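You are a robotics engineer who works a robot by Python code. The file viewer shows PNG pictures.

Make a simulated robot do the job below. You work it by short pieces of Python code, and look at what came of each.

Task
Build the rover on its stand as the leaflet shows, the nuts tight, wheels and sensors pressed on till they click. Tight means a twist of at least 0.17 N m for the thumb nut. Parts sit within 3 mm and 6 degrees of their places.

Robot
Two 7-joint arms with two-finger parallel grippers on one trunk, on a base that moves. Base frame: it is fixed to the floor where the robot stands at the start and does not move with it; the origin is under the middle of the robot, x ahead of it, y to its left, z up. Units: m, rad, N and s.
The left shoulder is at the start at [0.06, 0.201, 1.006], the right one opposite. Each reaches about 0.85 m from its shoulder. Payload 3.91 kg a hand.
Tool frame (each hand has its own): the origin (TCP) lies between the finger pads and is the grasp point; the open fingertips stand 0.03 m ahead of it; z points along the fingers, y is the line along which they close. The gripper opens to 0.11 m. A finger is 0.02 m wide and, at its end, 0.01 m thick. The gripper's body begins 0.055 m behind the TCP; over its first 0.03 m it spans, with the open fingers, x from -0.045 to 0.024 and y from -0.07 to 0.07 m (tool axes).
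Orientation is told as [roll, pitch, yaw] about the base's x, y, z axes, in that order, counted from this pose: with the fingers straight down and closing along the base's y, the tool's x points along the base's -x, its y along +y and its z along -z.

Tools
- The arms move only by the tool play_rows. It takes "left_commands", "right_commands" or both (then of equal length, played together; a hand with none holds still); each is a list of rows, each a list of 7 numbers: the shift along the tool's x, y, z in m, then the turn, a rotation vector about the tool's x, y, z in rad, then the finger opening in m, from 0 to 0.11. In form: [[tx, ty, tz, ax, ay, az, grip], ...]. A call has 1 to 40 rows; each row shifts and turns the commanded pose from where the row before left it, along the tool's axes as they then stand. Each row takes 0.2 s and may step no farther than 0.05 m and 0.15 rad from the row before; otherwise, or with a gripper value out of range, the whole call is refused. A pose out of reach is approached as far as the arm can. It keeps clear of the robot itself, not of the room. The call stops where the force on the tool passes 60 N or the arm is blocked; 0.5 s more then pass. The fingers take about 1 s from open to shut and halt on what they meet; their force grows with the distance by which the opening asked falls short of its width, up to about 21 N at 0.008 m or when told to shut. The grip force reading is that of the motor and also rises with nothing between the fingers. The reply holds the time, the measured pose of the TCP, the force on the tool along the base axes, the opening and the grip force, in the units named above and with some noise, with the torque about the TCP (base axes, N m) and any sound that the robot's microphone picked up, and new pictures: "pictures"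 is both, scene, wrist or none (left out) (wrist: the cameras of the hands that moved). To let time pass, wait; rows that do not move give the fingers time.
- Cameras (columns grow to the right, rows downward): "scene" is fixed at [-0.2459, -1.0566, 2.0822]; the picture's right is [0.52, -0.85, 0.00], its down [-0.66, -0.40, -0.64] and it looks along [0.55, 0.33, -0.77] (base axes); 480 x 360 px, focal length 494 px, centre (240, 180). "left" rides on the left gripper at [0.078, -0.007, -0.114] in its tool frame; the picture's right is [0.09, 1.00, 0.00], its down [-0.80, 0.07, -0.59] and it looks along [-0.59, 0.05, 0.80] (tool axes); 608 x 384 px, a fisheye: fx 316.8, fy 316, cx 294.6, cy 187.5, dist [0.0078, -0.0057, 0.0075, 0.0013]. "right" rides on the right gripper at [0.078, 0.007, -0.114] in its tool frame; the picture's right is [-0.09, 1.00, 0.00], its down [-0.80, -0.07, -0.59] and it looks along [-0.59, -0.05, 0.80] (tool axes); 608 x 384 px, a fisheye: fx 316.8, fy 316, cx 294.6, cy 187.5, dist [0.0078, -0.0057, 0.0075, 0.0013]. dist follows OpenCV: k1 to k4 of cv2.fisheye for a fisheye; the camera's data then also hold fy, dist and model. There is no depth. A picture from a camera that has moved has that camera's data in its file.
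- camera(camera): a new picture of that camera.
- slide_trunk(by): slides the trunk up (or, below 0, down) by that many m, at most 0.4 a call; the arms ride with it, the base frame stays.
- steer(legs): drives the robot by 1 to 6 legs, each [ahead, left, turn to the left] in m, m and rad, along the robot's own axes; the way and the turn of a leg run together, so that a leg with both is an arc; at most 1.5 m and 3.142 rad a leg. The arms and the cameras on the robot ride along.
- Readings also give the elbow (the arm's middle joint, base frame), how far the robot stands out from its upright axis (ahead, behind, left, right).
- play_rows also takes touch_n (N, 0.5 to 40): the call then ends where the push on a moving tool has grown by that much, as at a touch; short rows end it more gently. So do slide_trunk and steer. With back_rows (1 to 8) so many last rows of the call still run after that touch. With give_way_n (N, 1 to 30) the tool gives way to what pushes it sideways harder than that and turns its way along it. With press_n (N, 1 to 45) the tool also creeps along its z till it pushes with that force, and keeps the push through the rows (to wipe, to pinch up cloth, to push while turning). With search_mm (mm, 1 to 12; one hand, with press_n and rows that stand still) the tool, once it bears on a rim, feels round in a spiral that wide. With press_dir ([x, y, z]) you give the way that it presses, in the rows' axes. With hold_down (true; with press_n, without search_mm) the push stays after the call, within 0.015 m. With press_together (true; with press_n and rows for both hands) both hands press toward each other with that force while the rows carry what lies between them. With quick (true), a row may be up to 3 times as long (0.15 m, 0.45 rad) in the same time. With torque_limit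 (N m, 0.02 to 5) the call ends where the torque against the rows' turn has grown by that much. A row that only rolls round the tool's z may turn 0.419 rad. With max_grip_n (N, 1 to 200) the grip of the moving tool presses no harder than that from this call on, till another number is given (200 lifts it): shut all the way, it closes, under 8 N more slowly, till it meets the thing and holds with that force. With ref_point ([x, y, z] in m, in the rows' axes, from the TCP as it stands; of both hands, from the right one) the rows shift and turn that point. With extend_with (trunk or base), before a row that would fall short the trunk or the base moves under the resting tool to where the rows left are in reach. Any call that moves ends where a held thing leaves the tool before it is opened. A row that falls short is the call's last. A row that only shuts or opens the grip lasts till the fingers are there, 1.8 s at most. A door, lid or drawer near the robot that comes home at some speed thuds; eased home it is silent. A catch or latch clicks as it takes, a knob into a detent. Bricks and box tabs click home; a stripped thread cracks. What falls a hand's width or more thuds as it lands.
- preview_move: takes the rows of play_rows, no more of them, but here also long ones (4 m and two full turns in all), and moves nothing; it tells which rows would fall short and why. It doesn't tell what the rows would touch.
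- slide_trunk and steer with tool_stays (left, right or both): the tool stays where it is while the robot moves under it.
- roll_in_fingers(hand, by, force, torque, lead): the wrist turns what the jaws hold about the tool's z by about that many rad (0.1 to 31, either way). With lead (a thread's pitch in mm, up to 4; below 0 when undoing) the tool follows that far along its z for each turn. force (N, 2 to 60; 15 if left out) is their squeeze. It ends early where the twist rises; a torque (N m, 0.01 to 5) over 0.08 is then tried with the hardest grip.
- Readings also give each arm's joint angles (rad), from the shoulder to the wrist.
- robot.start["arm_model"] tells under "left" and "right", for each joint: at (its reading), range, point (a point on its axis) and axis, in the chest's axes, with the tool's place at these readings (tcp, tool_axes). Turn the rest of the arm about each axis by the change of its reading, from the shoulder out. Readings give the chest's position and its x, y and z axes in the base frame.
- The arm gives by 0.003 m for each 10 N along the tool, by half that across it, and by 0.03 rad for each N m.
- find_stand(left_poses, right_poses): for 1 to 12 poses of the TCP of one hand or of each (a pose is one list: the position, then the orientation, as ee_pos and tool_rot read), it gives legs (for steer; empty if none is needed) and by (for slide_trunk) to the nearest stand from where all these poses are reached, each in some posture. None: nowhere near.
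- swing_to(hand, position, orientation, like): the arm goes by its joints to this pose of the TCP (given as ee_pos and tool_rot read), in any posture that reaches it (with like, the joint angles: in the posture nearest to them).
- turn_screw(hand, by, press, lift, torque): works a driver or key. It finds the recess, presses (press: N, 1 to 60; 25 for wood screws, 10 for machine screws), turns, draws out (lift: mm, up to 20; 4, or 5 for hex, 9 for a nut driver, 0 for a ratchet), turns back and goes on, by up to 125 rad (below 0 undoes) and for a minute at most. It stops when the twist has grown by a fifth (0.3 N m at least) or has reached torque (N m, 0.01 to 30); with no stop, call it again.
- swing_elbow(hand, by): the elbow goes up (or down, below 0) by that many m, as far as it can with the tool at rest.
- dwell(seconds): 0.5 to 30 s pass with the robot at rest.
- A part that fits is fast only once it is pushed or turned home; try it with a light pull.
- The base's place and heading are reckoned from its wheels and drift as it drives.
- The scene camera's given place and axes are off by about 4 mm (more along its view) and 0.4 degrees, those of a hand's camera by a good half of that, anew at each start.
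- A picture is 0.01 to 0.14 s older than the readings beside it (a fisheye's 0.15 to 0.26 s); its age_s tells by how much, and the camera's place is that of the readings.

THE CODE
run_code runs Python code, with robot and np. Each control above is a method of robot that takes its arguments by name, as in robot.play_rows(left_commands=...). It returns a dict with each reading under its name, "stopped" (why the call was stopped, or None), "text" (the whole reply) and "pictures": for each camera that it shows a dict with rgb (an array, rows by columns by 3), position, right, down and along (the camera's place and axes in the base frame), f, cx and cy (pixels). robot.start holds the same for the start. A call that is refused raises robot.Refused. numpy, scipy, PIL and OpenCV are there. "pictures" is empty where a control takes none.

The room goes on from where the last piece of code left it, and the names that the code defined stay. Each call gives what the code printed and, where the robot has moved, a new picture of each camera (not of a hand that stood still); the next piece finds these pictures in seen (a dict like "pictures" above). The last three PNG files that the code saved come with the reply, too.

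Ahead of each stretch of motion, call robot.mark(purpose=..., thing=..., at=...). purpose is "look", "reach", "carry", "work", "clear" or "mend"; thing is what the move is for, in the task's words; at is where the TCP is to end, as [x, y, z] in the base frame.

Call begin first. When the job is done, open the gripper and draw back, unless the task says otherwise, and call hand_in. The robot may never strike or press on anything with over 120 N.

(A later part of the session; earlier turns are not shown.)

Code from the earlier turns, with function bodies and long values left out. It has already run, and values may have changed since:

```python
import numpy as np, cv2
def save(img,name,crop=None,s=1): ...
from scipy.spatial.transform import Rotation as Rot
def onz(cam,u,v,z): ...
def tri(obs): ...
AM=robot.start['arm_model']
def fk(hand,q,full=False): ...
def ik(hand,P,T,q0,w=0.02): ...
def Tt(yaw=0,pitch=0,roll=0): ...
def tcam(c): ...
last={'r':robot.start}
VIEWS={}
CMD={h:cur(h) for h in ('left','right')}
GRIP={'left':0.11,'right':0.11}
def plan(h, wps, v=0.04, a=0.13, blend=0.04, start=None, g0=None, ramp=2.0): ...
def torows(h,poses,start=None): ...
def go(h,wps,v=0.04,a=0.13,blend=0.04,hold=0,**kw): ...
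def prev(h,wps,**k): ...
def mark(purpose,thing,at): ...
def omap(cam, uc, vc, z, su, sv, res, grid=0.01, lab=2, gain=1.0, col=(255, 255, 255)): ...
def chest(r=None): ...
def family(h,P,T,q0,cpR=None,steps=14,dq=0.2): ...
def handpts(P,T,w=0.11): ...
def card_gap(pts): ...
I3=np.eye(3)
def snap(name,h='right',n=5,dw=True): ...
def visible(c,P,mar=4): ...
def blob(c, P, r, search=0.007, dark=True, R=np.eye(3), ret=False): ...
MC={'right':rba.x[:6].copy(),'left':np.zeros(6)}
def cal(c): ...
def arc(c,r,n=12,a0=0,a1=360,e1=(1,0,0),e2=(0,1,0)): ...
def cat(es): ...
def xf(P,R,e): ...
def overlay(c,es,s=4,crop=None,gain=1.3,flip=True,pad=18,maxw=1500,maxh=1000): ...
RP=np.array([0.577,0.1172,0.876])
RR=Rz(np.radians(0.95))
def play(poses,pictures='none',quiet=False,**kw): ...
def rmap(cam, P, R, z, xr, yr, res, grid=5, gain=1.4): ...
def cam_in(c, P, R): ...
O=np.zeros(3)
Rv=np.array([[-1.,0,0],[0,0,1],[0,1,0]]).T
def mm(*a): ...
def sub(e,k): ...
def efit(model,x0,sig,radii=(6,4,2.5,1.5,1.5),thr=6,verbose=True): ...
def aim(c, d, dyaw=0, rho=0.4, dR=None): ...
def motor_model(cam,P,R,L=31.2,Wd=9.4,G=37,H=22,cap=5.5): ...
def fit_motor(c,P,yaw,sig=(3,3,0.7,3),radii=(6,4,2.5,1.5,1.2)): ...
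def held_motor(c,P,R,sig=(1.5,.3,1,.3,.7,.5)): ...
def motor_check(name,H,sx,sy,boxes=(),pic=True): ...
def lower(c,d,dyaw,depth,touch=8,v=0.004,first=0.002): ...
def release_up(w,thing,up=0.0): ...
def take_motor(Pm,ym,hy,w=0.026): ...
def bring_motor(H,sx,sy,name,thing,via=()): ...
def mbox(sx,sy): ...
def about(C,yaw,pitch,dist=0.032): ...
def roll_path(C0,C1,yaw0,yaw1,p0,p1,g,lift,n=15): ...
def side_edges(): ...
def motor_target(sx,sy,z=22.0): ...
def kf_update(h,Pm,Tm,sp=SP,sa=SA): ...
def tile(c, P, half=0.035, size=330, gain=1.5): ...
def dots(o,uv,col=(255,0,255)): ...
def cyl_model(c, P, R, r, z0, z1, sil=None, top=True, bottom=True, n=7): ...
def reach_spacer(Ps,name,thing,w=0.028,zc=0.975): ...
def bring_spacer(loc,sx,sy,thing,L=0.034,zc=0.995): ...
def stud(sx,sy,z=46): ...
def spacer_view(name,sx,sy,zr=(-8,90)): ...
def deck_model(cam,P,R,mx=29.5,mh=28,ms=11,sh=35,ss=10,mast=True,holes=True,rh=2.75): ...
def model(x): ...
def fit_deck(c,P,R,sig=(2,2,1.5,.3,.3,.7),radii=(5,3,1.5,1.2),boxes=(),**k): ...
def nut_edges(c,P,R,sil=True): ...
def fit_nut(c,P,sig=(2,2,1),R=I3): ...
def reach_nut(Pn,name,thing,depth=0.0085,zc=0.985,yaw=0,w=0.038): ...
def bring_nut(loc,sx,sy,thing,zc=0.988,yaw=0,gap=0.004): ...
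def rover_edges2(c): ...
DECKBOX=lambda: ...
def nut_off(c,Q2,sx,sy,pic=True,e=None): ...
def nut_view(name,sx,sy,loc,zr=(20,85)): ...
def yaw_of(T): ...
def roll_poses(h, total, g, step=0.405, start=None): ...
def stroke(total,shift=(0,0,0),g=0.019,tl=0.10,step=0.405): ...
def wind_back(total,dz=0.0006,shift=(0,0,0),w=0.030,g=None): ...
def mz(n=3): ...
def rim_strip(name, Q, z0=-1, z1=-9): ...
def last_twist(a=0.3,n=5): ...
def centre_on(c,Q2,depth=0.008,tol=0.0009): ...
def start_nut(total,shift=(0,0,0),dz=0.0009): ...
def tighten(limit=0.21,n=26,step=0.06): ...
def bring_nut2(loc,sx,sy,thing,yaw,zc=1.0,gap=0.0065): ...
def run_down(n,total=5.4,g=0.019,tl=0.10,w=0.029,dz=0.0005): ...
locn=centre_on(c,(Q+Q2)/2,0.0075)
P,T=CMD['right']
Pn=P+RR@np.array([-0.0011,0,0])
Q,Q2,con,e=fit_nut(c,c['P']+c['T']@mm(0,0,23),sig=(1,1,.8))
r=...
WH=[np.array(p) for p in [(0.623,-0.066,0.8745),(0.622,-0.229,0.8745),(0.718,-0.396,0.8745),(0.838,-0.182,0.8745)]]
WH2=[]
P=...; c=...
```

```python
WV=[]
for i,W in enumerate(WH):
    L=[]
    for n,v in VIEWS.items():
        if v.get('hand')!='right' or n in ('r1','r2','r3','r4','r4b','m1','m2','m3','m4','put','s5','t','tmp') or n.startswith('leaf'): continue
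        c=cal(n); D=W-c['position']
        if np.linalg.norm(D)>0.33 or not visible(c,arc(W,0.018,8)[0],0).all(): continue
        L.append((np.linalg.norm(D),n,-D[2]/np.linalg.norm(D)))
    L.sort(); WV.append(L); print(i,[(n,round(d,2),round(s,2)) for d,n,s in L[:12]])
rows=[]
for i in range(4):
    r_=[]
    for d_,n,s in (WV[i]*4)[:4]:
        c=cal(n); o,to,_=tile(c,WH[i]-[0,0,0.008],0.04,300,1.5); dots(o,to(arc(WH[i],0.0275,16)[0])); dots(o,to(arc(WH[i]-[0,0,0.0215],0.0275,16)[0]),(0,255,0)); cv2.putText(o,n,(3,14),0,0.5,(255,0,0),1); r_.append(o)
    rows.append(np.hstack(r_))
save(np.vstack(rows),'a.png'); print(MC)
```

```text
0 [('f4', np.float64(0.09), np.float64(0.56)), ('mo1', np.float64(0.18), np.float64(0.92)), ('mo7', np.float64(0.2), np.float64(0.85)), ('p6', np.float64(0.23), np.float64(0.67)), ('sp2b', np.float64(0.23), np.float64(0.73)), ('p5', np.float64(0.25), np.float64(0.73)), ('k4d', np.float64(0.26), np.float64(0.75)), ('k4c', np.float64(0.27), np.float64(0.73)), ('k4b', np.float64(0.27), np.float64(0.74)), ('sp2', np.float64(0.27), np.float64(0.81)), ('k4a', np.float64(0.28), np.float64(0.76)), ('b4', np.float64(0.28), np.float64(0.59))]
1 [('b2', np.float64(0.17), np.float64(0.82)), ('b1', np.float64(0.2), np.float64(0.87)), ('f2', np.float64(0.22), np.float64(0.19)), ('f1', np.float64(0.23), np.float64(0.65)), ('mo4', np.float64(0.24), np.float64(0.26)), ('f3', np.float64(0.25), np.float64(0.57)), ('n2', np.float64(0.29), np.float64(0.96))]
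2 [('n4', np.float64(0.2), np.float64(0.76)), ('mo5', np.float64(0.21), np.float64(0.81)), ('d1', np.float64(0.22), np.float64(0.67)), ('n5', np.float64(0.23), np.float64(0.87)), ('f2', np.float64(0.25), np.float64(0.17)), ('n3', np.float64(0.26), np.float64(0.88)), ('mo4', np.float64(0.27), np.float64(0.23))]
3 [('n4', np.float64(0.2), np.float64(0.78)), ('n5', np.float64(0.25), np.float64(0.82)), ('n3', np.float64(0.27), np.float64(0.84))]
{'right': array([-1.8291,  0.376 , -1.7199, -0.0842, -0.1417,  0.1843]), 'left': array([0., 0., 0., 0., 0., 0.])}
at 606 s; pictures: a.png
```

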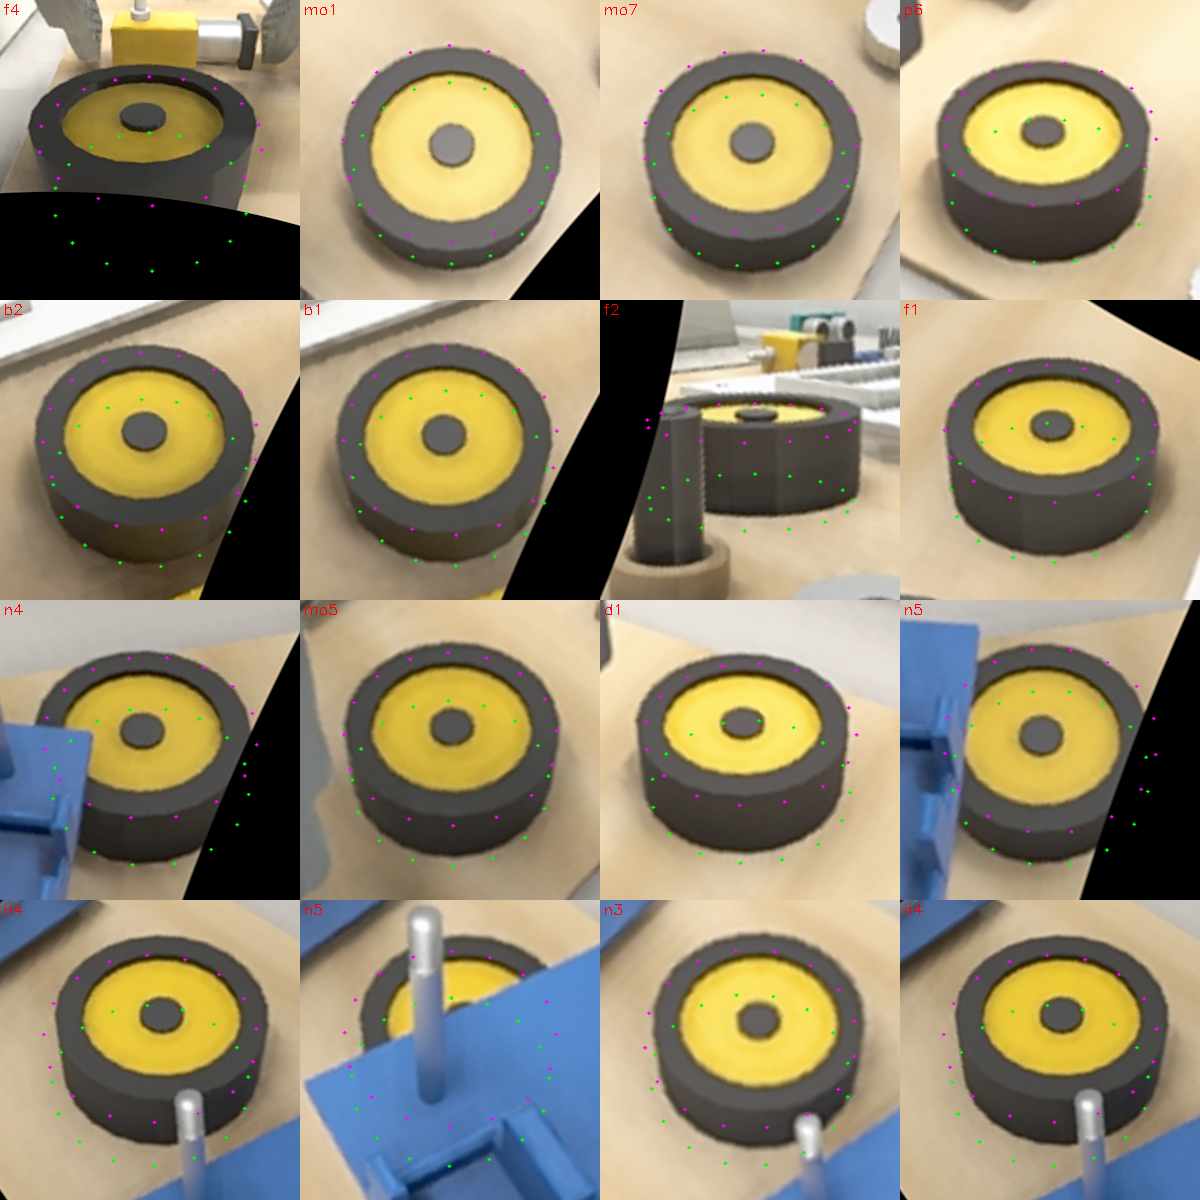

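```python
WM=dict(R=28.0,ri=20.7,rec=2.0,rc=5.8,hc=1.5,wd=21.0)
def wheel_model(cam,P,Rw,R=28.0,ri=20.7,rec=2.0,rc=5.8,hc=1.5,wd=21.0,n=1,P0=None):
    # origin: centre of the outer face; z: outward along the axle
    cp=Rw.T@(cam['position']-(P if P0 is None else P0))*1e3; a=np.degrees(np.arctan2(cp[1],cp[0])); rho=np.hypot(*cp[:2]); es=[]
    def two(r,zf,zn,k,inner=False):
        if rho<=r*1.05: return [arc(mm(0,0,zn if inner else zf),r*1e-3,k)]
        h=np.degrees(np.arccos(r/rho)); k1=max(2,int(k*h/180))
        return [arc(mm(0,0,zn),r*1e-3,k1,a-h+8,a+h-8),arc(mm(0,0,zf),r*1e-3,k-k1,a+h+8,a+360-h-8)]
    es+=two(R,0,-wd,28*n)
    es+=([arc(mm(0,0,-rec),ri*1e-3,24*n)] if rho<=ri*1.05 else two(ri,-rec,0,24*n))
    es+=two(rc,-rec+hc,-rec,12*n)
    return cat(es)
sets=[['mo1','mo7','p6','sp2b','k4d','k4b'],['b2','b1','f1','f3','n2'],['mo5','d1','n3','n4'],['n4','n3']]
ini=[(0.623,-0.0655),(0.6225,-0.228),(0.718,-0.3965),(0.841,-0.181)]
CS=[[cal(n) for n in s] for s in sets]; nv=sum(len(s) for s in sets)
def model(x):
    out=[]; k=0
    for i,cs in enumerate(CS):
        for c in cs:
            P_=np.array([x[2*i],x[2*i+1],x[8]])*1e-3+x[15+3*k:18+3*k]*1e-3; k+=1
            out.append((c,xf(P_,I3,wheel_model(c,P_,I3,*x[9:15],P0=np.r_[ini[i],0.876]))))
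    return out
x0=np.r_[np.array(ini).ravel()*1e3,876,28,20.7,2,5.8,1.5,21,np.zeros(3*nv)]
x,sd=efit(model,x0,np.r_[[3]*8,2,1,1,1,1,1,2,np.ones(3*nv)*0.7],radii=(6,4,2,1.3))
print(x[:15].round(2),sd[:15].round(2))
m=model(x); save(np.hstack([cv2.resize(overlay(m[k][0],[m[k][1]],6),(450,450)) for k in (0,6,11)]),'a.png')
```

```text
edges 1065 of 1088 median px 0.09 inliers 1.0
[ 624.8   -63.99  622.76 -227.93  719.9  -395.98  843.13 -180.98  876.79   27.61   20.41    2.68    5.77    1.51   21.69] [0.29 0.35 0.33 0.33 0.36 0.39 0.54 0.52 0.33 0.06 0.05 0.11 0.05 0.14 0.16]
at 606 s; pictures: a.png
```

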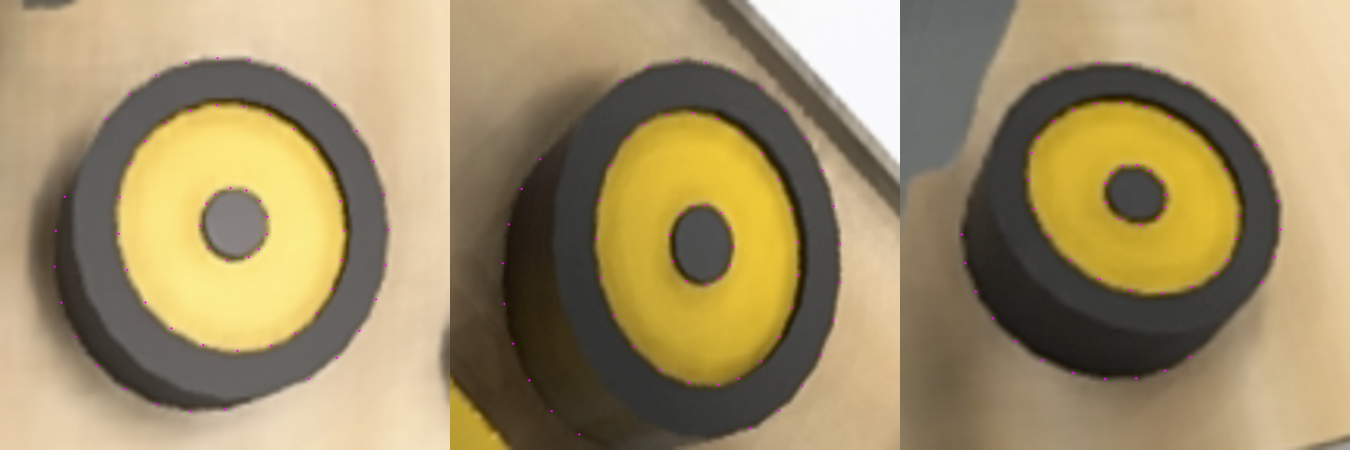

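```python
WM=dict(R=27.6,ri=20.4,rec=2.7,rc=5.8,hc=1.5,wd=21.8)
WH=[np.array([x[2*i]*1e-3,x[2*i+1]*1e-3,0.8765]) for i in range(4)]
WT=mm(3.2,0,17.9)
def pick_pose(W,yaw,up=0.0): T=Tt(yaw,45); return W+[0,0,up]-T@WT,T
def mount_pose(sx,sy,yo,dz=0,Wt=None):
    T=RR@Tt(-sy*90,-45); return RP+RR@mm(sx*58.2,sy*yo,11+dz)-T@(WT if Wt is None else Wt),T
def simpath(h,poses,q0=None,every=3):
    cp,cR=chest(); q=np.array(last['r'][h+'_joint angles'] if q0 is None else q0,float); rg=np.array(AM[h]['range'])
    for i,(P,T,g) in enumerate(poses):
        q,e,e2=ik(h,cR.T@(P-cp),cR.T@T,q,w=0.2)
        if i%every==0 or i==len(poses)-1:
            pts=cp+fk(h,q,True)[2]@cR.T; hp=handpts(P,T,g)
            print(i,'P',P.round(3),'q',q.round(2),'err',round(e*1e3,1),'mar',np.minimum(q-rg[:,0],rg[:,1]-q).min().round(2),'elb',pts[3].round(2),'wr',pts[5].round(2),'low',hp[:,2].min().round(3),'card',round(card_gap(hp),3))
    return q
print(np.array(AM['left']['range']).round(2).tolist(), CMD['left'][0], last['r']['left_joint angles'])
# right: to D
for W,yaw in ((WH[3],-100),(WH[2],-120)):
    Pk,Tk=pick_pose(W,yaw); P,T=CMD['right']
    p=plan('right',[([P[0],P[1],1.0],None),(Pk+[0,0,0.075],Tk,0.072),(Pk,Tk)]); q=simpath('right',p,every=5)
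    Pm_,Tm_=mount_pose(-1,-1,93)
    p=plan('right',[(Pk+[0,0,0.08],Tk),((Pk+Pm_)/2+[0,-0.02,0.1],Tt(0,0)),(Pm_+[0,-0.03,0.03],Tm_),(Pm_,Tm_)],start=(Pk,Tk),g0=0.055); q=simpath('right',p,q,every=5); print()
for W,yaw in ((WH[0],175),(WH[1],150)):
    Pk,Tk=pick_pose(W,yaw); P,T=CMD['left']
    p=plan('left',[([0.58,0.12,1.04],Tt(-140,-5)),(Pk+[0,0,0.09],Tk,0.072),(Pk,Tk)]); q=simpath('left',p,every=4)
    Pm_,Tm_=mount_pose(-1,1,93)
    p=plan('left',[(Pk+[0,0,0.12],Tk),([0.56,0.12,1.04],Tt(-140,0)),(Pm_+[0,0.03,0.08],Tm_),(Pm_,Tm_)],start=(Pk,Tk),g0=0.055); q=simpath('left',p,q,every=4); print()
```

```text
] q [ 0.6   0.95 -0.67  1.02  1.11  1.43  0.91] err 0.0 mar 0.58 elb [ 0.59 -0.19  1.24] wr [ 0.82 -0.34  1.07] low 0.898 card 0.162
12 P [ 0.841 -0.196  0.887] q [ 0.64  1.03 -0.65  0.99  1.13  1.39  0.87] err 0.0 mar 0.62 elb [ 0.6  -0.2   1.21] wr [ 0.82 -0.34  1.03] low 0.859 card 0.15
0 P [ 0.841 -0.196  0.898] q [ 0.63  1.01 -0.65  1.    1.13  1.4   0.88] err 0.0 mar 0.61 elb [ 0.6  -0.2   1.22] wr [ 0.82 -0.34  1.04] low 0.869 card 0.154
5 P [ 0.8   -0.174  0.974] q [ 0.43  0.8  -0.73  1.15  0.85  1.44  0.61] err 0.0 mar 0.57 elb [ 0.57 -0.16  1.29] wr [ 0.81 -0.29  1.14] low 0.939 card 0.161
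10 P [ 0.745 -0.146  0.983] q [ 0.15  0.65 -0.78  1.42  0.52  1.23  0.21] err 0.0 mar 0.78 elb [ 0.53 -0.13  1.35] wr [ 0.77 -0.21  1.18] low 0.945 card 0.119
15 P [ 0.69  -0.116  0.99 ] q [-0.17  0.47 -0.82  1.76  0.16  0.89 -0.02] err 0.0 mar 0.9 elb [ 0.46 -0.12  1.4 ] wr [ 0.7  -0.13  1.19] low 0.957 card 0.106
20 P [ 0.629 -0.081  0.974] q [-0.1   0.25 -0.62  2.12  0.15  0.51 -0.59] err 0.0 mar 0.53 elb [ 0.41 -0.17  1.42] wr [ 0.6  -0.13  1.17] low 0.938 card 0.144
25 P [ 0.57  -0.046  0.951] q [ 0.44  0.23 -0.16  2.34  0.86  0.42 -1.95] err 0.1 mar 0.32 elb [ 0.42 -0.22  1.4 ] wr [ 0.54 -0.15  1.12] low 0.916 card 0.143
30 P [0.521 0.006 0.908] q [ 0.72  0.5   0.11  2.39  1.27  0.47 -2.95] err 0.1 mar 0.05 elb [ 0.5  -0.24  1.35] wr [ 0.52 -0.14  1.05] low 0.88 card 0.164
31 P [0.521 0.013 0.902] q [ 0.85  0.55  0.28  2.38  1.26  0.37 -2.95] err 0.2 mar 0.05 elb [ 0.5  -0.26  1.33] wr [ 0.52 -0.13  1.05] low 0.874 card 0.159

0 P [0.662 0.083 0.963] q [-0.66  0.86 -0.97  1.69  0.43  0.88  1.24] err 0.0 mar 0.97 elb [0.43 0.04 1.37] wr [0.66 0.08 1.17] low 0.933 card 0.062
5 P [ 0.678 -0.077  0.988] q [-0.33  0.51 -1.03  1.86  0.56  0.84  0.96] err 0.0 mar 0.79 elb [ 0.45 -0.09  1.4 ] wr [ 0.67 -0.13  1.19] low 0.953 card 0.096
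10 P [ 0.699 -0.275  0.972] q [ 0.46  0.55 -0.91  1.62  0.95  1.23  0.6 ] err 0.0 mar 0.78 elb [ 0.51 -0.19  1.35] wr [ 0.66 -0.38  1.14] low 0.938 card 0.209
15 P [ 0.712 -0.409  0.896] q [ 1.01  0.9  -0.76  1.18  1.24  1.52  0.66] err 0.0 mar 0.49 elb [ 0.56 -0.3   1.23] wr [ 0.64 -0.53  1.04] low 0.868 card 0.116
16 P [ 0.712 -0.409  0.887] q [ 1.02  0.92 -0.75  1.17  1.25  1.51  0.65] err 0.0 mar 0.5 elb [ 0.56 -0.3   1.22] wr [ 0.64 -0.53  1.03] low 0.859 card 0.115
0 P [ 0.712 -0.409  0.898] q [ 1.01  0.9  -0.76  1.18  1.24  1.52  0.66] err 0.0 mar 0.49 elb [ 0.56 -0.3   1.23] wr [ 0.64 -0.53  1.04] low 0.869 card 0.125
5 P [ 0.691 -0.367  0.973] q [ 0.8   0.68 -0.84  1.31  0.95  1.53  0.37] err 0.0 mar 0.47 elb [ 0.54 -0.25  1.3 ] wr [ 0.66 -0.49  1.13] low 0.938 card 0.17
10 P [ 0.663 -0.31   0.981] q [ 0.52  0.52 -0.87  1.54  0.62  1.29 -0.03] err 0.0 mar 0.72 elb [ 0.51 -0.21  1.35] wr [ 0.67 -0.4   1.17] low 0.942 card 0.239
15 P [ 0.634 -0.253  0.989] q [ 0.15  0.32 -0.89  1.82  0.21  0.96 -0.21] err 0.0 mar 0.83 elb [ 0.44 -0.18  1.4 ] wr [ 0.65 -0.29  1.19] low 0.954 card 0.254
20 P [ 0.601 -0.185  0.984] q [-0.07  0.11 -0.82  2.13 -0.08  0.64 -0.41] err 0.0 mar 0.52 elb [ 0.38 -0.2   1.42] wr [ 0.58 -0.21  1.19] low 0.95 card 0.222
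25 P [ 0.565 -0.11   0.961] q [ 0.17  0.12 -0.59  2.34  0.6   0.48 -1.6 ] err 0.1 mar 0.31 elb [ 0.39 -0.21  1.42] wr [ 0.53 -0.19  1.15] low 0.924 card 0.192
30 P [ 0.529 -0.035  0.937] q [ 0.41  0.33 -0.34  2.4   1.13  0.64 -2.7 ] err 0.0 mar 0.25 elb [ 0.45 -0.21  1.39] wr [ 0.52 -0.17  1.09] low 0.907 card 0.169
33 P [0.521 0.013 0.902] q [ 0.85  0.55  0.28  2.38  1.26  0.37 -2.95] err 0.2 mar 0.05 elb [ 0.5  -0.26  1.33] wr [ 0.52 -0.13  1.05] low 0.874 card 0.159

0 P [0.58  0.331 1.013] q [ 0.23  1.17  0.61  0.96  0.05  1.53 -1.88] err 0.0 mar 0.48 elb [0.28 0.47 1.21] wr [0.58 0.51 1.12] low 0.975 card 0.135
4 P [0.58  0.251 1.023] q [ 0.    1.06  0.58  1.11 -0.18  1.42 -1.94] err 0.0 mar 0.59 elb [0.31 0.42 1.26] wr [0.61 0.38 1.18] low 0.987 card 0.144
8 P [0.58  0.166 1.034] q [-0.31  1.02  0.52  1.19 -0.44  1.36 -1.93] err 0.0 mar 0.65 elb [0.33 0.34 1.3 ] wr [0.61 0.22 1.23] low 0.998 card 0.154
12 P [0.586 0.081 1.027] q [-0.58  1.02  0.47  1.31 -0.72  1.17 -1.9 ] err 0.0 mar 0.84 elb [0.33 0.27 1.33] wr [0.56 0.08 1.23] low 0.992 card 0.154
16 P [0.599 0.002 0.999] q [-0.79  1.05  0.35  1.48 -1.1   0.81 -1.73] err 0.0 mar 1.01 elb [0.33 0.21 1.34] wr [ 0.5  -0.    1.18] low 0.964 card 0.155
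20 P [ 0.61  -0.063  0.924] q [-1.    1.25  0.16  1.53 -1.79  0.59 -1.19] err 0.0 mar 0.81 elb [0.34 0.12 1.3 ] wr [ 0.47 -0.05  1.07] low 0.896 card 0.103
22 P [ 0.61  -0.063  0.887] q [-0.99  1.33  0.15  1.51 -1.91  0.59 -1.07] err 0.0 mar 0.72 elb [0.36 0.11 1.27] wr [ 0.47 -0.05  1.03] low 0.859 card 0.088
0 P [ 0.61  -0.063  0.897] q [-0.99  1.31  0.15  1.52 -1.88  0.59 -1.1 ] err 0.0 mar 0.75 elb [0.35 0.11 1.28] wr [ 0.47 -0.05  1.04] low 0.869 card 0.095
4 P [ 0.601 -0.031  1.012] q [-0.87  1.05  0.34  1.53 -1.34  0.75 -1.6 ] err 0.0 mar 1.01 elb [0.32 0.18 1.34] wr [ 0.48 -0.03  1.17] low 0.981 card 0.153
8 P [0.578 0.053 1.028] q [-0.64  0.98  0.48  1.46 -0.92  1.04 -1.77] err 0.0 mar 0.97 elb [0.32 0.25 1.34] wr [0.52 0.04 1.22] low 0.994 card 0.172
12 P [0.556 0.13  1.032] q [-0.41  0.94  0.53  1.39 -0.62  1.24 -1.78] err 0.0 mar 0.77 elb [0.32 0.32 1.33] wr [0.56 0.15 1.24] low 1.0 card 0.19
16 P [0.538 0.188 1.01 ] q [-0.11  0.92  0.57  1.47 -0.36  1.15 -1.74] err 0.0 mar 0.86 elb [0.29 0.39 1.31] wr [0.55 0.27 1.2 ] low 0.975 card 0.193
20 P [0.519 0.239 0.973] q [ 0.2   0.97  0.61  1.54 -0.13  1.03 -1.74] err 0.0 mar 0.97 elb [0.26 0.46 1.27] wr [0.52 0.38 1.12] low 0.943 card 0.186
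23 P [0.517 0.22  0.902] q [ 0.22  1.12  0.56  1.57 -0.15  0.88 -1.77] err 0.0 mar 0.94 elb [0.28 0.47 1.22] wr [0.51 0.36 1.05] low 0.874 card 0.153

0 P [0.58  0.331 1.013] q [ 0.23  1.17  0.61  0.96  0.05  1.53 -1.88] err 0.0 mar 0.48 elb [0.28 0.47 1.21] wr [0.58 0.51 1.12] low 0.975 card 0.135
4 P [0.58  0.249 1.023] q [-0.01  1.06  0.57  1.11 -0.18  1.42 -1.94] err 0.0 mar 0.59 elb [0.31 0.42 1.26] wr [0.61 0.37 1.18] low 0.987 card 0.144
8 P [0.58  0.162 1.035] q [-0.33  1.01  0.52  1.19 -0.45  1.36 -1.93] err 0.0 mar 0.65 elb [0.33 0.34 1.3 ] wr [0.61 0.21 1.23] low 0.999 card 0.155
12 P [0.586 0.054 1.028] q [-0.6   1.05  0.5   1.28 -0.71  1.17 -1.94] err 0.0 mar 0.83 elb [0.34 0.26 1.32] wr [0.56 0.06 1.23] low 0.992 card 0.159
16 P [ 0.596 -0.066  1.006] q [-0.81  1.14  0.48  1.32 -0.98  0.86 -1.97] err 0.0 mar 0.92 elb [0.35 0.19 1.31] wr [ 0.52 -0.04  1.19] low 0.967 card 0.155
20 P [ 0.607 -0.186  0.983] q [-1.01  1.3   0.39  1.22 -1.28  0.58 -1.99] err 0.0 mar 0.76 elb [0.35 0.11 1.29] wr [ 0.49 -0.13  1.14] low 0.952 card 0.204
24 P [ 0.61  -0.22   0.887] q [-1.12  1.51  0.22  1.13 -1.59  0.36 -1.7 ] err 0.0 mar 0.55 elb [0.35 0.05 1.23] wr [ 0.48 -0.15  1.03] low 0.859 card 0.2
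0 P [ 0.61  -0.22   0.897] q [-1.11  1.49  0.23  1.14 -1.56  0.37 -1.73] err 0.0 mar 0.57 elb [0.35 0.06 1.23] wr [ 0.48 -0.15  1.04] low 0.869 card 0.203
4 P [ 0.603 -0.175  1.011] q [-0.99  1.24  0.44  1.24 -1.25  0.65 -2.01] err 0.0 mar 0.82 elb [0.34 0.13 1.3 ] wr [ 0.48 -0.12  1.17] low 0.98 card 0.216
8 P [ 0.585 -0.051  1.023] q [-0.8   1.08  0.48  1.37 -0.97  0.9  -1.91] err 0.0 mar 0.98 elb [0.33 0.2  1.33] wr [ 0.5  -0.03  1.21] low 0.987 card 0.177
12 P [0.567 0.072 1.035] q [-0.59  0.97  0.48  1.38 -0.72  1.16 -1.85] err 0.0 mar 0.85 elb [0.32 0.27 1.34] wr [0.54 0.07 1.24] low 1.002 card 0.185
16 P [0.548 0.157 1.024] q [-0.32  0.91  0.49  1.42 -0.46  1.19 -1.79] err 0.0 mar 0.82 elb [0.3  0.34 1.33] wr [0.56 0.2  1.22] low 0.989 card 0.192
20 P [0.529 0.214 0.998] q [ 0.01  0.91  0.54  1.5  -0.19  1.09 -1.78] err 0.0 mar 0.91 elb [0.27 0.42 1.3 ] wr [0.54 0.33 1.17] low 0.965 card 0.192
24 P [0.517 0.223 0.911] q [ 0.19  1.08  0.52  1.57 -0.08  0.89 -1.82] err 0.0 mar 0.98 elb [0.28 0.46 1.24] wr [0.51 0.37 1.06] low 0.882 card 0.157
25 P [0.517 0.22  0.902] q [ 0.19  1.1   0.51  1.57 -0.08  0.87 -1.82] err 0.0 mar 0.96 elb [0.28 0.46 1.23] wr [0.51 0.36 1.05] low 0.874 card 0.153
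at 606 s; pictures: none, as the robot has not moved
```

```python
for sx in (-1,1):
    Pm_,Tm_=mount_pose(sx,-1,85); print('sx',sx)
    family('right',Pm_,Tm_,[0.85,0.55,0.28,2.38,1.26,0.37,-2.95],steps=6,dq=0.25); print()
    family('right',Pm_,Tm_,[0.85,0.55,0.28,2.38,-1.88,-0.37,0.19],steps=4,dq=0.25); print()
```

```text
sx -1
[-0.36  0.99 -1.12  2.39  1.68  1.32 -3.08] elbow [0.501 0.033 1.315] margin -0.08
[-0.18  0.77 -0.87  2.39  1.61  1.04 -3.1 ] elbow [ 0.51  -0.046  1.349] margin -0.1
[ 0.02  0.65 -0.62  2.39  1.56  0.84 -3.1 ] elbow [ 0.514 -0.106  1.358] margin -0.1
[ 0.24  0.58 -0.37  2.39  1.51  0.69 -3.1 ] elbow [ 0.514 -0.154  1.357] margin -0.09
[ 0.46  0.55 -0.12  2.39  1.46  0.56 -3.08] elbow [ 0.513 -0.194  1.351] margin -0.08
[ 0.68  0.55  0.13  2.39  1.39  0.44 -3.04] elbow [ 0.511 -0.232  1.34 ] margin -0.04
[ 0.9   0.58  0.38  2.39  1.27  0.31 -2.95] elbow [ 0.507 -0.269  1.323] margin 0.05
[ 1.12  0.65  0.63  2.39  0.94  0.17 -2.66] elbow [ 0.502 -0.309  1.297] margin 0.27
[ 1.32  0.77  0.88  2.39 -0.57  0.12 -1.2 ] elbow [ 0.492 -0.353  1.256] margin 0.27
[ 1.5   0.99  1.13  2.39 -1.33  0.36 -0.5 ] elbow [ 0.474 -0.4    1.185] margin 0.27
[ 1.63  1.35  1.38  2.39 -1.54  0.77 -0.4 ] elbow [ 0.444 -0.425  1.064] margin 0.27
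[ 1.67  1.82  1.63  2.39 -1.68  1.28 -0.42] elbow [ 0.405 -0.382  0.917] margin 0.24
[ 1.59  2.22  1.88  2.39 -1.8   1.72 -0.49] elbow [ 0.38  -0.287  0.822] margin -0.16

[-0.03  0.67 -0.69  2.39 -1.57 -0.89  0.04] elbow [ 0.513 -0.092  1.357] margin 0.27
[ 0.18  0.59 -0.44  2.39 -1.62 -0.73  0.04] elbow [ 0.515 -0.142  1.358] margin 0.27
[ 0.4   0.55 -0.19  2.39 -1.67 -0.59  0.06] elbow [ 0.514 -0.184  1.353] margin 0.27
[ 0.62  0.55  0.06  2.39 -1.73 -0.47  0.09] elbow [ 0.512 -0.222  1.343] margin 0.27
[ 0.85  0.57  0.31  2.39 -1.83 -0.34  0.16] elbow [ 0.509 -0.259  1.328] margin 0.27
[ 1.06  0.62  0.56  2.39 -2.06 -0.21  0.35] elbow [ 0.503 -0.298  1.305] margin 0.27
[ 1.27  0.73  0.81  2.39 -3.18 -0.1   1.43] elbow [ 0.495 -0.341  1.27 ] margin -0.31
[ 1.46  0.92  1.06  2.39 -4.37 -0.28  2.56] elbow [ 0.48  -0.387  1.209] margin -1.51
[ 1.6   1.23  1.31  2.39 -4.63 -0.64  2.73] elbow [ 0.454 -0.423  1.102] margin -1.77

sx 1
[-0.38  1.39 -1.45  1.99  1.81  1.75 -2.71] elbow [0.507 0.111 1.206] margin 0.26
[-0.3   1.1  -1.2   1.99  1.62  1.42 -2.76] elbow [0.521 0.046 1.282] margin 0.24
[-0.16  0.89 -0.95  1.99  1.48  1.17 -2.75] elbow [ 0.528 -0.023  1.321] margin 0.25
[ 0.    0.76 -0.7   1.99  1.35  0.97 -2.72] elbow [ 0.532 -0.082  1.337] margin 0.29
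[ 0.19  0.68 -0.45  1.99  1.22  0.82 -2.66] elbow [ 0.533 -0.131  1.34 ] margin 0.34
[ 0.39  0.64 -0.2   1.99  1.09  0.7  -2.58] elbow [ 0.533 -0.173  1.336] margin 0.42
[ 0.59  0.63  0.05  1.99  0.92  0.59 -2.46] elbow [ 0.532 -0.212  1.326] margin 0.54
[ 0.79  0.65  0.3   1.99  0.7   0.49 -2.29] elbow [ 0.53  -0.249  1.31 ] margin 0.66
[ 0.98  0.7   0.55  1.99  0.36  0.42 -2.01] elbow [ 0.527 -0.288  1.286] margin 0.66
[ 1.16  0.8   0.8   1.99 -0.13  0.4  -1.57] elbow [ 0.521 -0.327  1.251] margin 0.66
[ 1.32  0.97  1.05  1.99 -0.69  0.49 -1.1 ] elbow [ 0.512 -0.366  1.195] margin 0.66
[ 1.43  1.21  1.3   1.99 -1.11  0.71 -0.79] elbow [ 0.499 -0.393  1.112] margin 0.66
[ 1.48  1.53  1.55  1.99 -1.4   1.05 -0.65] elbow [ 0.48  -0.387  1.005] margin 0.53

[-0.16  0.89 -0.95  1.99 -1.66 -1.17  0.39] elbow [ 0.529 -0.023  1.321] margin 0.66
[ 0.    0.76 -0.7   1.99 -1.79 -0.97  0.42] elbow [ 0.532 -0.082  1.337] margin 0.66
[ 0.19  0.68 -0.45  1.99 -1.92 -0.82  0.48] elbow [ 0.534 -0.131  1.34 ] margin 0.66
[ 0.39  0.64 -0.2   1.99 -2.05 -0.7   0.56] elbow [ 0.533 -0.173  1.336] margin 0.66
[ 0.59  0.63  0.05  1.99 -2.22 -0.59  0.68] elbow [ 0.532 -0.212  1.326] margin 0.64
[ 0.79  0.65  0.3   1.99 -2.44 -0.49  0.85] elbow [ 0.53  -0.249  1.31 ] margin 0.42
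[ 0.98  0.7   0.55  1.99 -2.78 -0.42  1.13] elbow [ 0.527 -0.287  1.286] margin 0.08
[ 1.16  0.8   0.8   1.99 -3.27 -0.4   1.57] elbow [ 0.521 -0.327  1.251] margin -0.41
[ 1.32  0.97  1.05  1.99 -3.82 -0.49  2.04] elbow [ 0.512 -0.365  1.195] margin -0.96
at 606 s; pictures: none, as the robot has not moved
```

```python
def mount_pose(sx,sy,yo,psi=0,Wt=None,dx=0,dz=0):
    T=RR@Rot.from_euler('y',psi,degrees=True).as_matrix()@Tt(-sy*90,-45); return RP+RR@mm(sx*58.2+dx,sy*yo,11+dz)-T@(WT if Wt is None else Wt),T
def simq(h,poses,q0):
    cp,cR=chest(); q=np.array(q0,float); rg=np.array(AM[h]['range']); Q=[]
    for P,T,g in poses:
        q,e,e2=ik(h,cR.T@(P-cp),cR.T@T,q,w=0.2); Q.append(np.r_[q,e,np.minimum(q-rg[:,0],rg[:,1]-q).min()])
    return np.array(Q)
q0=np.array(last['r']['right_joint angles'])
for wi,yaws in ((3,(-100,-135,180)),(2,(-120,-160,135,90))):
  for yaw in yaws:
    Pk,Tk=pick_pose(WH[wi],yaw); P,T=CMD['right']
    yv=yaw if yaw<0 else yaw
    wps=[([P[0],P[1],1.0],None)]+([((P+Pk)/2*[1,1,0]+[0,0,1.0],Tt(40,0))] if yaw>0 else [])+[(Pk+[0,0,0.075],Tk,0.072),(Pk,Tk)]
    Q1=simq('right',plan('right',wps),q0); print('wheel',wi,'yaw',yaw,'pick q',Q1[-1,:7].round(2),'min margin',Q1[:,8].min().round(2),'err',Q1[:,7].max().round(4))
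    for sx,psi in ((1,0),(-1,0),(-1,22)):
        Pm_,Tm_=mount_pose(sx,-1,93,psi)
        mid=[((Pk+Pm_)/2+[0,-0.02,0.1],Tt(0,0))] if yaw<0 else []
        Q=simq('right',plan('right',[(Pk+[0,0,0.08],Tk)]+mid+[(Pm_+[0,-0.03,0.03],Tm_),(Pm_,Tm_)],start=(Pk,Tk),g0=0.055),Q1[-1,:7])
        print('    mount',sx,psi,'q',Q[-1,:7].round(2),'rows',len(Q),'min margin',Q[:,8].min().round(2),'min|q6|',np.abs(Q[:,5]).min().round(2),'err',Q[:,7].max().round(4))
```

```text
wheel 3 yaw -100 pick q [ 0.64  1.03 -0.65  0.99  1.13  1.39  0.87] min margin 0.58 err 0.0
    mount 1 0 q [ 0.71  0.63  0.17  1.99  0.81  0.55 -2.39] rows 32 min margin 0.53 min|q6| 0.54 err 0.0
    mount -1 0 q [ 0.85  0.55  0.28  2.38  1.26  0.37 -2.95] rows 32 min margin 0.05 min|q6| 0.37 err 0.0002
    mount -1 22 q [ 0.51  0.61 -0.09  2.18  0.85  0.75 -2.26] rows 31 min margin 0.46 min|q6| 0.65 err 0.0
wheel 3 yaw -135 pick q [ 0.48  0.85 -0.67  1.5   1.52  0.92  0.89] min margin 0.93 err 0.0
    mount 1 0 q [ 0.69  0.62  0.15  1.99  0.83  0.56 -2.41] rows 36 min margin 0.59 min|q6| 0.54 err 0.0
    mount -1 0 q [ 0.85  0.55  0.28  2.38  1.26  0.37 -2.95] rows 36 min margin 0.05 min|q6| 0.37 err 0.0002
    mount -1 22 q [ 0.49  0.61 -0.12  2.18  0.87  0.76 -2.27] rows 35 min margin 0.46 min|q6| 0.65 err 0.0
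wheel 3 yaw 180 pick q [-0.05  1.07 -1.13  1.8  -0.76 -0.65 -2.01] min margin 0.81 err 0.0
    mount 1 0 q [-0.19  0.93 -1.02  1.99 -1.64 -1.24  0.37] rows 21 min margin 0.66 min|q6| 0.4 err 0.0001
    mount -1 0 q [-0.24  0.85 -1.    2.39 -1.52 -1.17  0.04] rows 21 min margin 0.26 min|q6| 0.39 err 0.0001
    mount -1 22 q [-0.28  1.03 -1.12  2.18 -1.76 -1.44  0.51] rows 23 min margin 0.47 min|q6| 0.37 err 0.0001
wheel 2 yaw -120 pick q [ 1.02  0.92 -0.75  1.17  1.25  1.51  0.65] min margin 0.46 err 0.0
    mount 1 0 q [ 0.6   0.62  0.04  1.99  0.91  0.61 -2.47] rows 34 min margin 0.43 min|q6| 0.58 err 0.0
    mount -1 0 q [ 0.85  0.55  0.28  2.38  1.26  0.37 -2.95] rows 34 min margin 0.05 min|q6| 0.37 err 0.0003
    mount -1 22 q [ 0.42  0.61 -0.2   2.18  0.91  0.79 -2.31] rows 34 min margin 0.43 min|q6| 0.68 err 0.0
wheel 2 yaw -160 pick q [ 0.84  0.76 -0.81  1.68  1.69  1.1   0.73] min margin 0.66 err 0.0
    mount 1 0 q [ 0.55  0.62 -0.02  1.99  0.96  0.63 -2.5 ] rows 39 min margin 0.5 min|q6| 0.59 err 0.0
    mount -1 0 q [ 0.85  0.55  0.28  2.38  1.26  0.37 -2.95] rows 39 min margin 0.05 min|q6| 0.37 err 0.0004
    mount -1 22 q [ 0.38  0.62 -0.25  2.18  0.94  0.81 -2.33] rows 38 min margin 0.43 min|q6| 0.68 err 0.0
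wheel 2 yaw 135 pick q [ 0.11  1.17 -1.37  1.97 -0.62 -0.57 -1.58] min margin 0.66 err 0.0001
    mount 1 0 q [-0.21  0.97 -1.07  1.99 -1.61 -1.29  0.37] rows 18 min margin 0.66 min|q6| 0.29 err 0.0002
    mount -1 0 q [ 0.86  0.55  0.29  2.38  1.26  0.37 -2.95] rows 18 min margin 0.05 min|q6| 0.06 err 0.0001
    mount -1 22 q [ 0.51  0.61 -0.09  2.18  0.85  0.75 -2.26] rows 19 min margin 0.47 min|q6| 0.03 err 0.0001
wheel 2 yaw 90 pick q [ 0.22  0.93 -0.9   1.61 -0.73  0.53 -1.07] min margin 0.87 err 0.0
    mount 1 0 q [ 0.71  0.63  0.18  1.99  0.81  0.55 -2.39] rows 17 min margin 0.61 min|q6| 0.55 err 0.0
    mount -1 0 q [ 0.86  0.55  0.29  2.38  1.26  0.37 -2.95] rows 17 min margin 0.05 min|q6| 0.37 err 0.0001
    mount -1 22 q [ 0.55  0.61 -0.05  2.18  0.83  0.73 -2.23] rows 17 min margin 0.47 min|q6| 0.55 err 0.0
at 606 s; pictures: none, as the robot has not moved
```

```python
sc=tcam(robot.camera(camera='scene')['pictures']['scene']); VIEWS['sc1']=sc
ims=[omap(sc,0.70,-0.46,z,0.42,0.36,0.0006,grid=0.02,lab=2) for z in (0.855,0.89)]
save(np.hstack(ims),'a.png')
for n,v in VIEWS.items():
    if v.get('hand')!='right': continue
    c=cal(n); pts=np.array([[0.62,-0.53,0.88],[0.72,-0.53,0.88]]); vis=visible(c,pts,0)
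    if vis.any(): print(n,vis,c['position'].round(2),end='; ')
```

```text
r1 [ True  True] [ 0.34 -0.2   1.35]; r4b [False  True] [ 0.76 -0.3   1.11]; s2 [False  True] [ 0.44 -0.1   1.02]; s3 [False  True] [ 0.44 -0.17  1.02]; s4 [ True False] [ 0.48 -0.26  1.02]; n2 [False  True] [ 0.56 -0.18  1.15]; n3 [False  True] [ 0.72 -0.27  1.11]; n4 [False  True] [ 0.75 -0.27  1.03]; n5 [False  True] [ 0.74 -0.28  1.08]; mo4 [ True False] [ 0.45 -0.39  0.94]; f1 [ True False] [ 0.68 -0.39  1.02]; f2 [ True False] [ 0.48 -0.39  0.92]; k1f [ True  True] [0.54 0.21 1.07]; k1h [False  True] [0.42 0.18 1.07]; k1i [False  True] [0.42 0.18 1.07]; k2 [ True False] [ 0.49 -0.31  1.  ]; tmp [ True False] [ 0.48 -0.31  1.01]; k3 [ True  True] [ 0.49 -0.4   1.01]; k4 [ True False] [ 0.49 -0.44  1.01];
at 606 s; pictures: a.png
```

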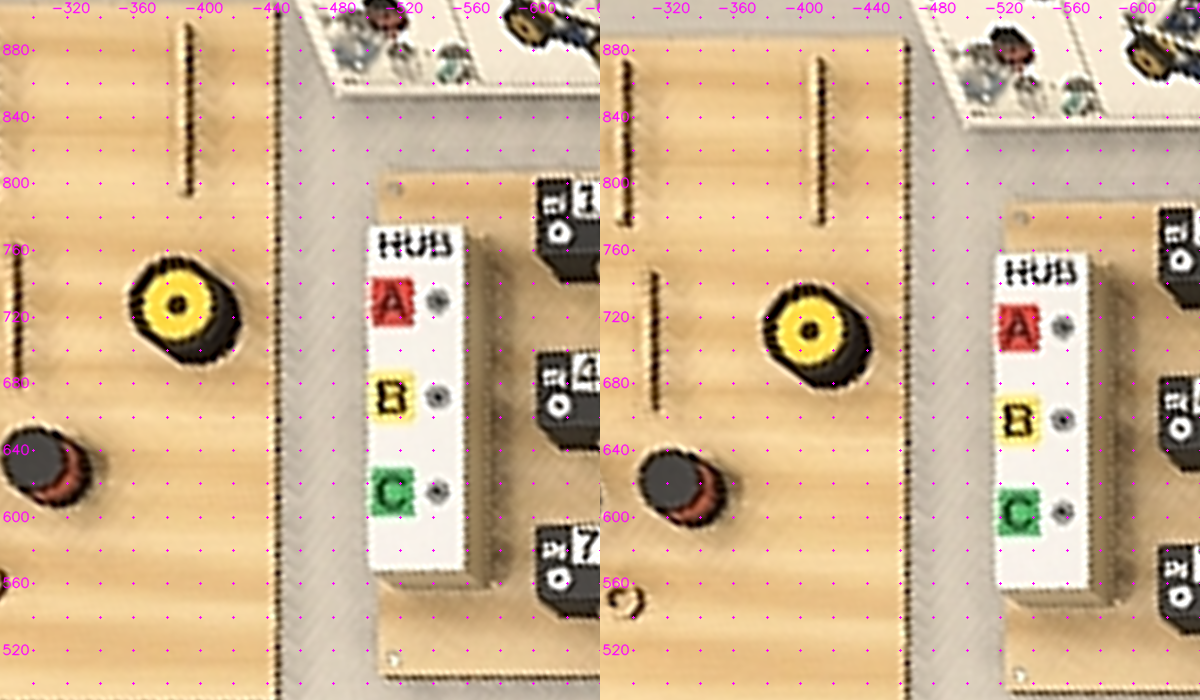

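```python
def armpts(h,q):
    cp,cR=chest(); P,T,pts,_=fk(h,q,True); P=cp+cR@P; T=cR@T; pts=cp+pts@cR.T
    L=lambda a,b,r,n=8:[(a+s*(b-a),r) for s in np.linspace(0,1,n)]
    return L(pts[1],pts[3],0.065)+L(pts[3],pts[5],0.055)+L(pts[5],P-0.11*T[:,2],0.052,4)+L(P+T@mm(-10,-45,-80),P+T@mm(-10,45,-80),0.04,4)+[(P+T@mm(78,0,-120),0.035),(P,0.05)]
def armgap(ql,qr):
    A=armpts('left',ql); B=armpts('right',qr); return min(np.linalg.norm(a-b)-ra-rb for a,ra in A for b,rb in B)
def wps_pick_right(W,yaw):
    Pk,Tk=pick_pose(W,yaw,0.0008); P,T=CMD['right']; return [([P[0],P[1],1.0],None),(Pk+[0,0,0.07],Tk,0.072),(Pk,Tk)]
def wps_pick_left(W,yaw):
    Pk,Tk=pick_pose(W,yaw,0.0008); return [([0.585,0.12,1.035],Tt(-135,-10),0.09),(Pk+[0,0,0.07],Tk,0.072),(Pk,Tk)]
ql0=np.array(last['r']['left_joint angles']); qr0=np.array(last['r']['right_joint angles'])
for yr in (-125,-145):
    Qr=simq('right',plan('right',wps_pick_right(WH[2],yr)),qr0); cp,cR=chest()
    print('right',yr,Qr[-1,:7].round(2),'elbow',(cp+cR@fk('right',Qr[-1,:7],True)[2][3]).round(2))
    for yl in (140,125,110):
        Ql=simq('left',plan('left',wps_pick_left(WH[1],yl)),ql0)
        print('   left',yl,Ql[-1,:7].round(2),'err',Ql[:,7].max().round(4),'min|q6|',np.abs(Ql[:,5]).min().round(2),'gap',np.round([armgap(q[:7],Qr[-1,:7]) for q in Ql[-7:]],3))
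prev('right',wps_pick_right(WH[2],-145))
```

```text
right -125 [ 1.    0.89 -0.76  1.24  1.29  1.46  0.67] elbow [ 0.56 -0.3   1.23]
   left 140 [-1.04  1.5   0.25  1.15 -1.52  0.24 -1.96] err 0.0 min|q6| 0.24 gap [0.047 0.033 0.023 0.018 0.026 0.033 0.034]
   left 125 [-0.79  1.59  0.58  1.11 -1.27  0.3  -2.76] err 0.0 min|q6| 0.3 gap [0.073 0.064 0.058 0.055 0.066 0.08  0.084]
   left 110 [-0.6   1.72  0.91  1.14 -1.57  0.44 -2.95] err 0.0116 min|q6| 0.44 gap [0.094 0.094 0.08  0.067 0.078 0.094 0.099]
right -145 [ 0.92  0.81 -0.79  1.51  1.49  1.25  0.71] elbow [ 0.55 -0.28  1.26]
   left 140 [-1.04  1.5   0.25  1.15 -1.52  0.24 -1.96] err 0.0 min|q6| 0.24 gap [0.044 0.032 0.023 0.02  0.028 0.033 0.035]
   left 125 [-0.79  1.59  0.58  1.11 -1.27  0.3  -2.76] err 0.0 min|q6| 0.3 gap [0.07  0.062 0.057 0.056 0.07  0.083 0.087]
   left 110 [-0.6   1.72  0.91  1.14 -1.57  0.44 -2.95] err 0.0116 min|q6| 0.44 gap [0.096 0.092 0.083 0.073 0.082 0.099 0.105]
17 every row is in reach
at 606 s; pictures: scene
```

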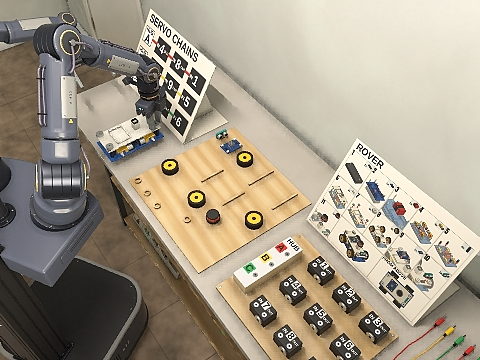

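```python
def both(pl,pr,lagl=0,lagr=0):
    pl=[(CMD['left'][0],CMD['left'][1],GRIP['left'])]*lagl+pl; pr=[(CMD['right'][0],CMD['right'][1],GRIP['right'])]*lagr+pr
    n=max(len(pl),len(pr)); pl=pl+[pl[-1]]*(n-len(pl)); pr=pr+[pr[-1]]*(n-len(pr))
    Ql=simq('left',pl,last['r']['left_joint angles']); Qr=simq('right',pr,last['r']['right_joint angles'])
    g=[armgap(a[:7],b[:7]) for a,b in zip(Ql,Qr)]; print('rows',n,'least gap',round(min(g),3),'at',int(np.argmin(g)),'margins',Ql[:,8].min().round(2),Qr[:,8].min().round(2),'end q',Ql[-1,:7].round(2),Qr[-1,:7].round(2))
    txt=robot.preview_move(left_commands=torows('left',pl)[:40],right_commands=torows('right',pr)[:40])['text']; print(txt)
    return {'left':pl,'right':pr},min(g),txt
def fit_wheel(c,P,Rw=I3,sig=(3,3,1.5),radii=(7,4,2,1.2)):
    e=wheel_model(c,P,Rw,**WM,n=2); x,sd=efit(lambda x:[(c,xf(np.array(x)*1e-3,Rw,e))],P*1e3,sig,radii=radii); Q=x*1e-3
    print(c['hand'],'wheel',x.round(2),sd.round(2),'in tool',(c['T'].T@(Q-c['P'])*1e3).round(2)); return Q,xf(Q,Rw,e)
pr=plan('right',wps_pick_right(WH[2],-142),v=0.036); pl=plan('left',wps_pick_left(WH[1],130),v=0.036)
ps,g,txt=both(pl,pr,lagl=2)
if g>0.03 and 'every row' in txt:
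    mark('reach','the first two wheels',pr[-1][0]); play(ps)
    snap('w1r'); snap('w1l','left',dw=False); cr,cl=cal('w1r'),cal('w1l')
    Qr_,er=fit_wheel(cr,WH[2]); Ql_,el=fit_wheel(cl,WH[1])
    save(np.hstack([overlay(cl,[el],3,crop=(170,30,420,250)),overlay(cr,[er],3,crop=(170,30,420,250))]),'a.png')
```

```text
rows 29 least gap 0.044 at 25 margins 0.44 0.7 end q [-0.88  1.54  0.45  1.13 -1.35  0.25 -2.48] [ 0.94  0.82 -0.78  1.47  1.46  1.28  0.71]
every row is in reach
left aim [ 0.6132 -0.2165  0.8877] err mm [ 0.6 -1.4 -0.7] deg [-0.11  0.17 -0.03]
right aim [ 0.7081 -0.4052  0.8877] err mm [-1.2 -0.3 -1.2] deg [ 0.03 -0.17 -0.06]
left P [ 0.6138 -0.2179  0.887 ] rpy [  0.3  45.  130.2] F [-0.1 -0.2  0. ] M [ 0.02 -0.    0.02] w 0.0714 g 0.1 q [-0.88  1.54  0.43  1.14 -1.33  0.23 -2.48]
right P [ 0.7069 -0.4054  0.8865] rpy [   0.1   45.1 -142. ] F [0.5 0.4 0. ] M [-0.04  0.02  0.02] w 0.0727 g 0.0 q [ 0.93  0.81 -0.78  1.49  1.46  1.28  0.69]
t 613.5 ["left joints allow a turn about the tool's z of: [0.524, -6.283]", "right joints allow a turn about the tool's z of: [2.269, -3.665]"]
edges 128 of 128 median px 0.14 inliers 1.0
right wheel [ 720.14 -395.89  876.8 ] [0.06 0.06 0.19] in tool [ 4.78  0.17 18.56]
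edges 127 of 128 median px 0.12 inliers 1.0
left wheel [ 623.11 -227.79  876.41] [0.05 0.06 0.19] in tool [ 2.34 -0.49 17.01]
at 614 s; pictures: scene, right, left, a.png
```

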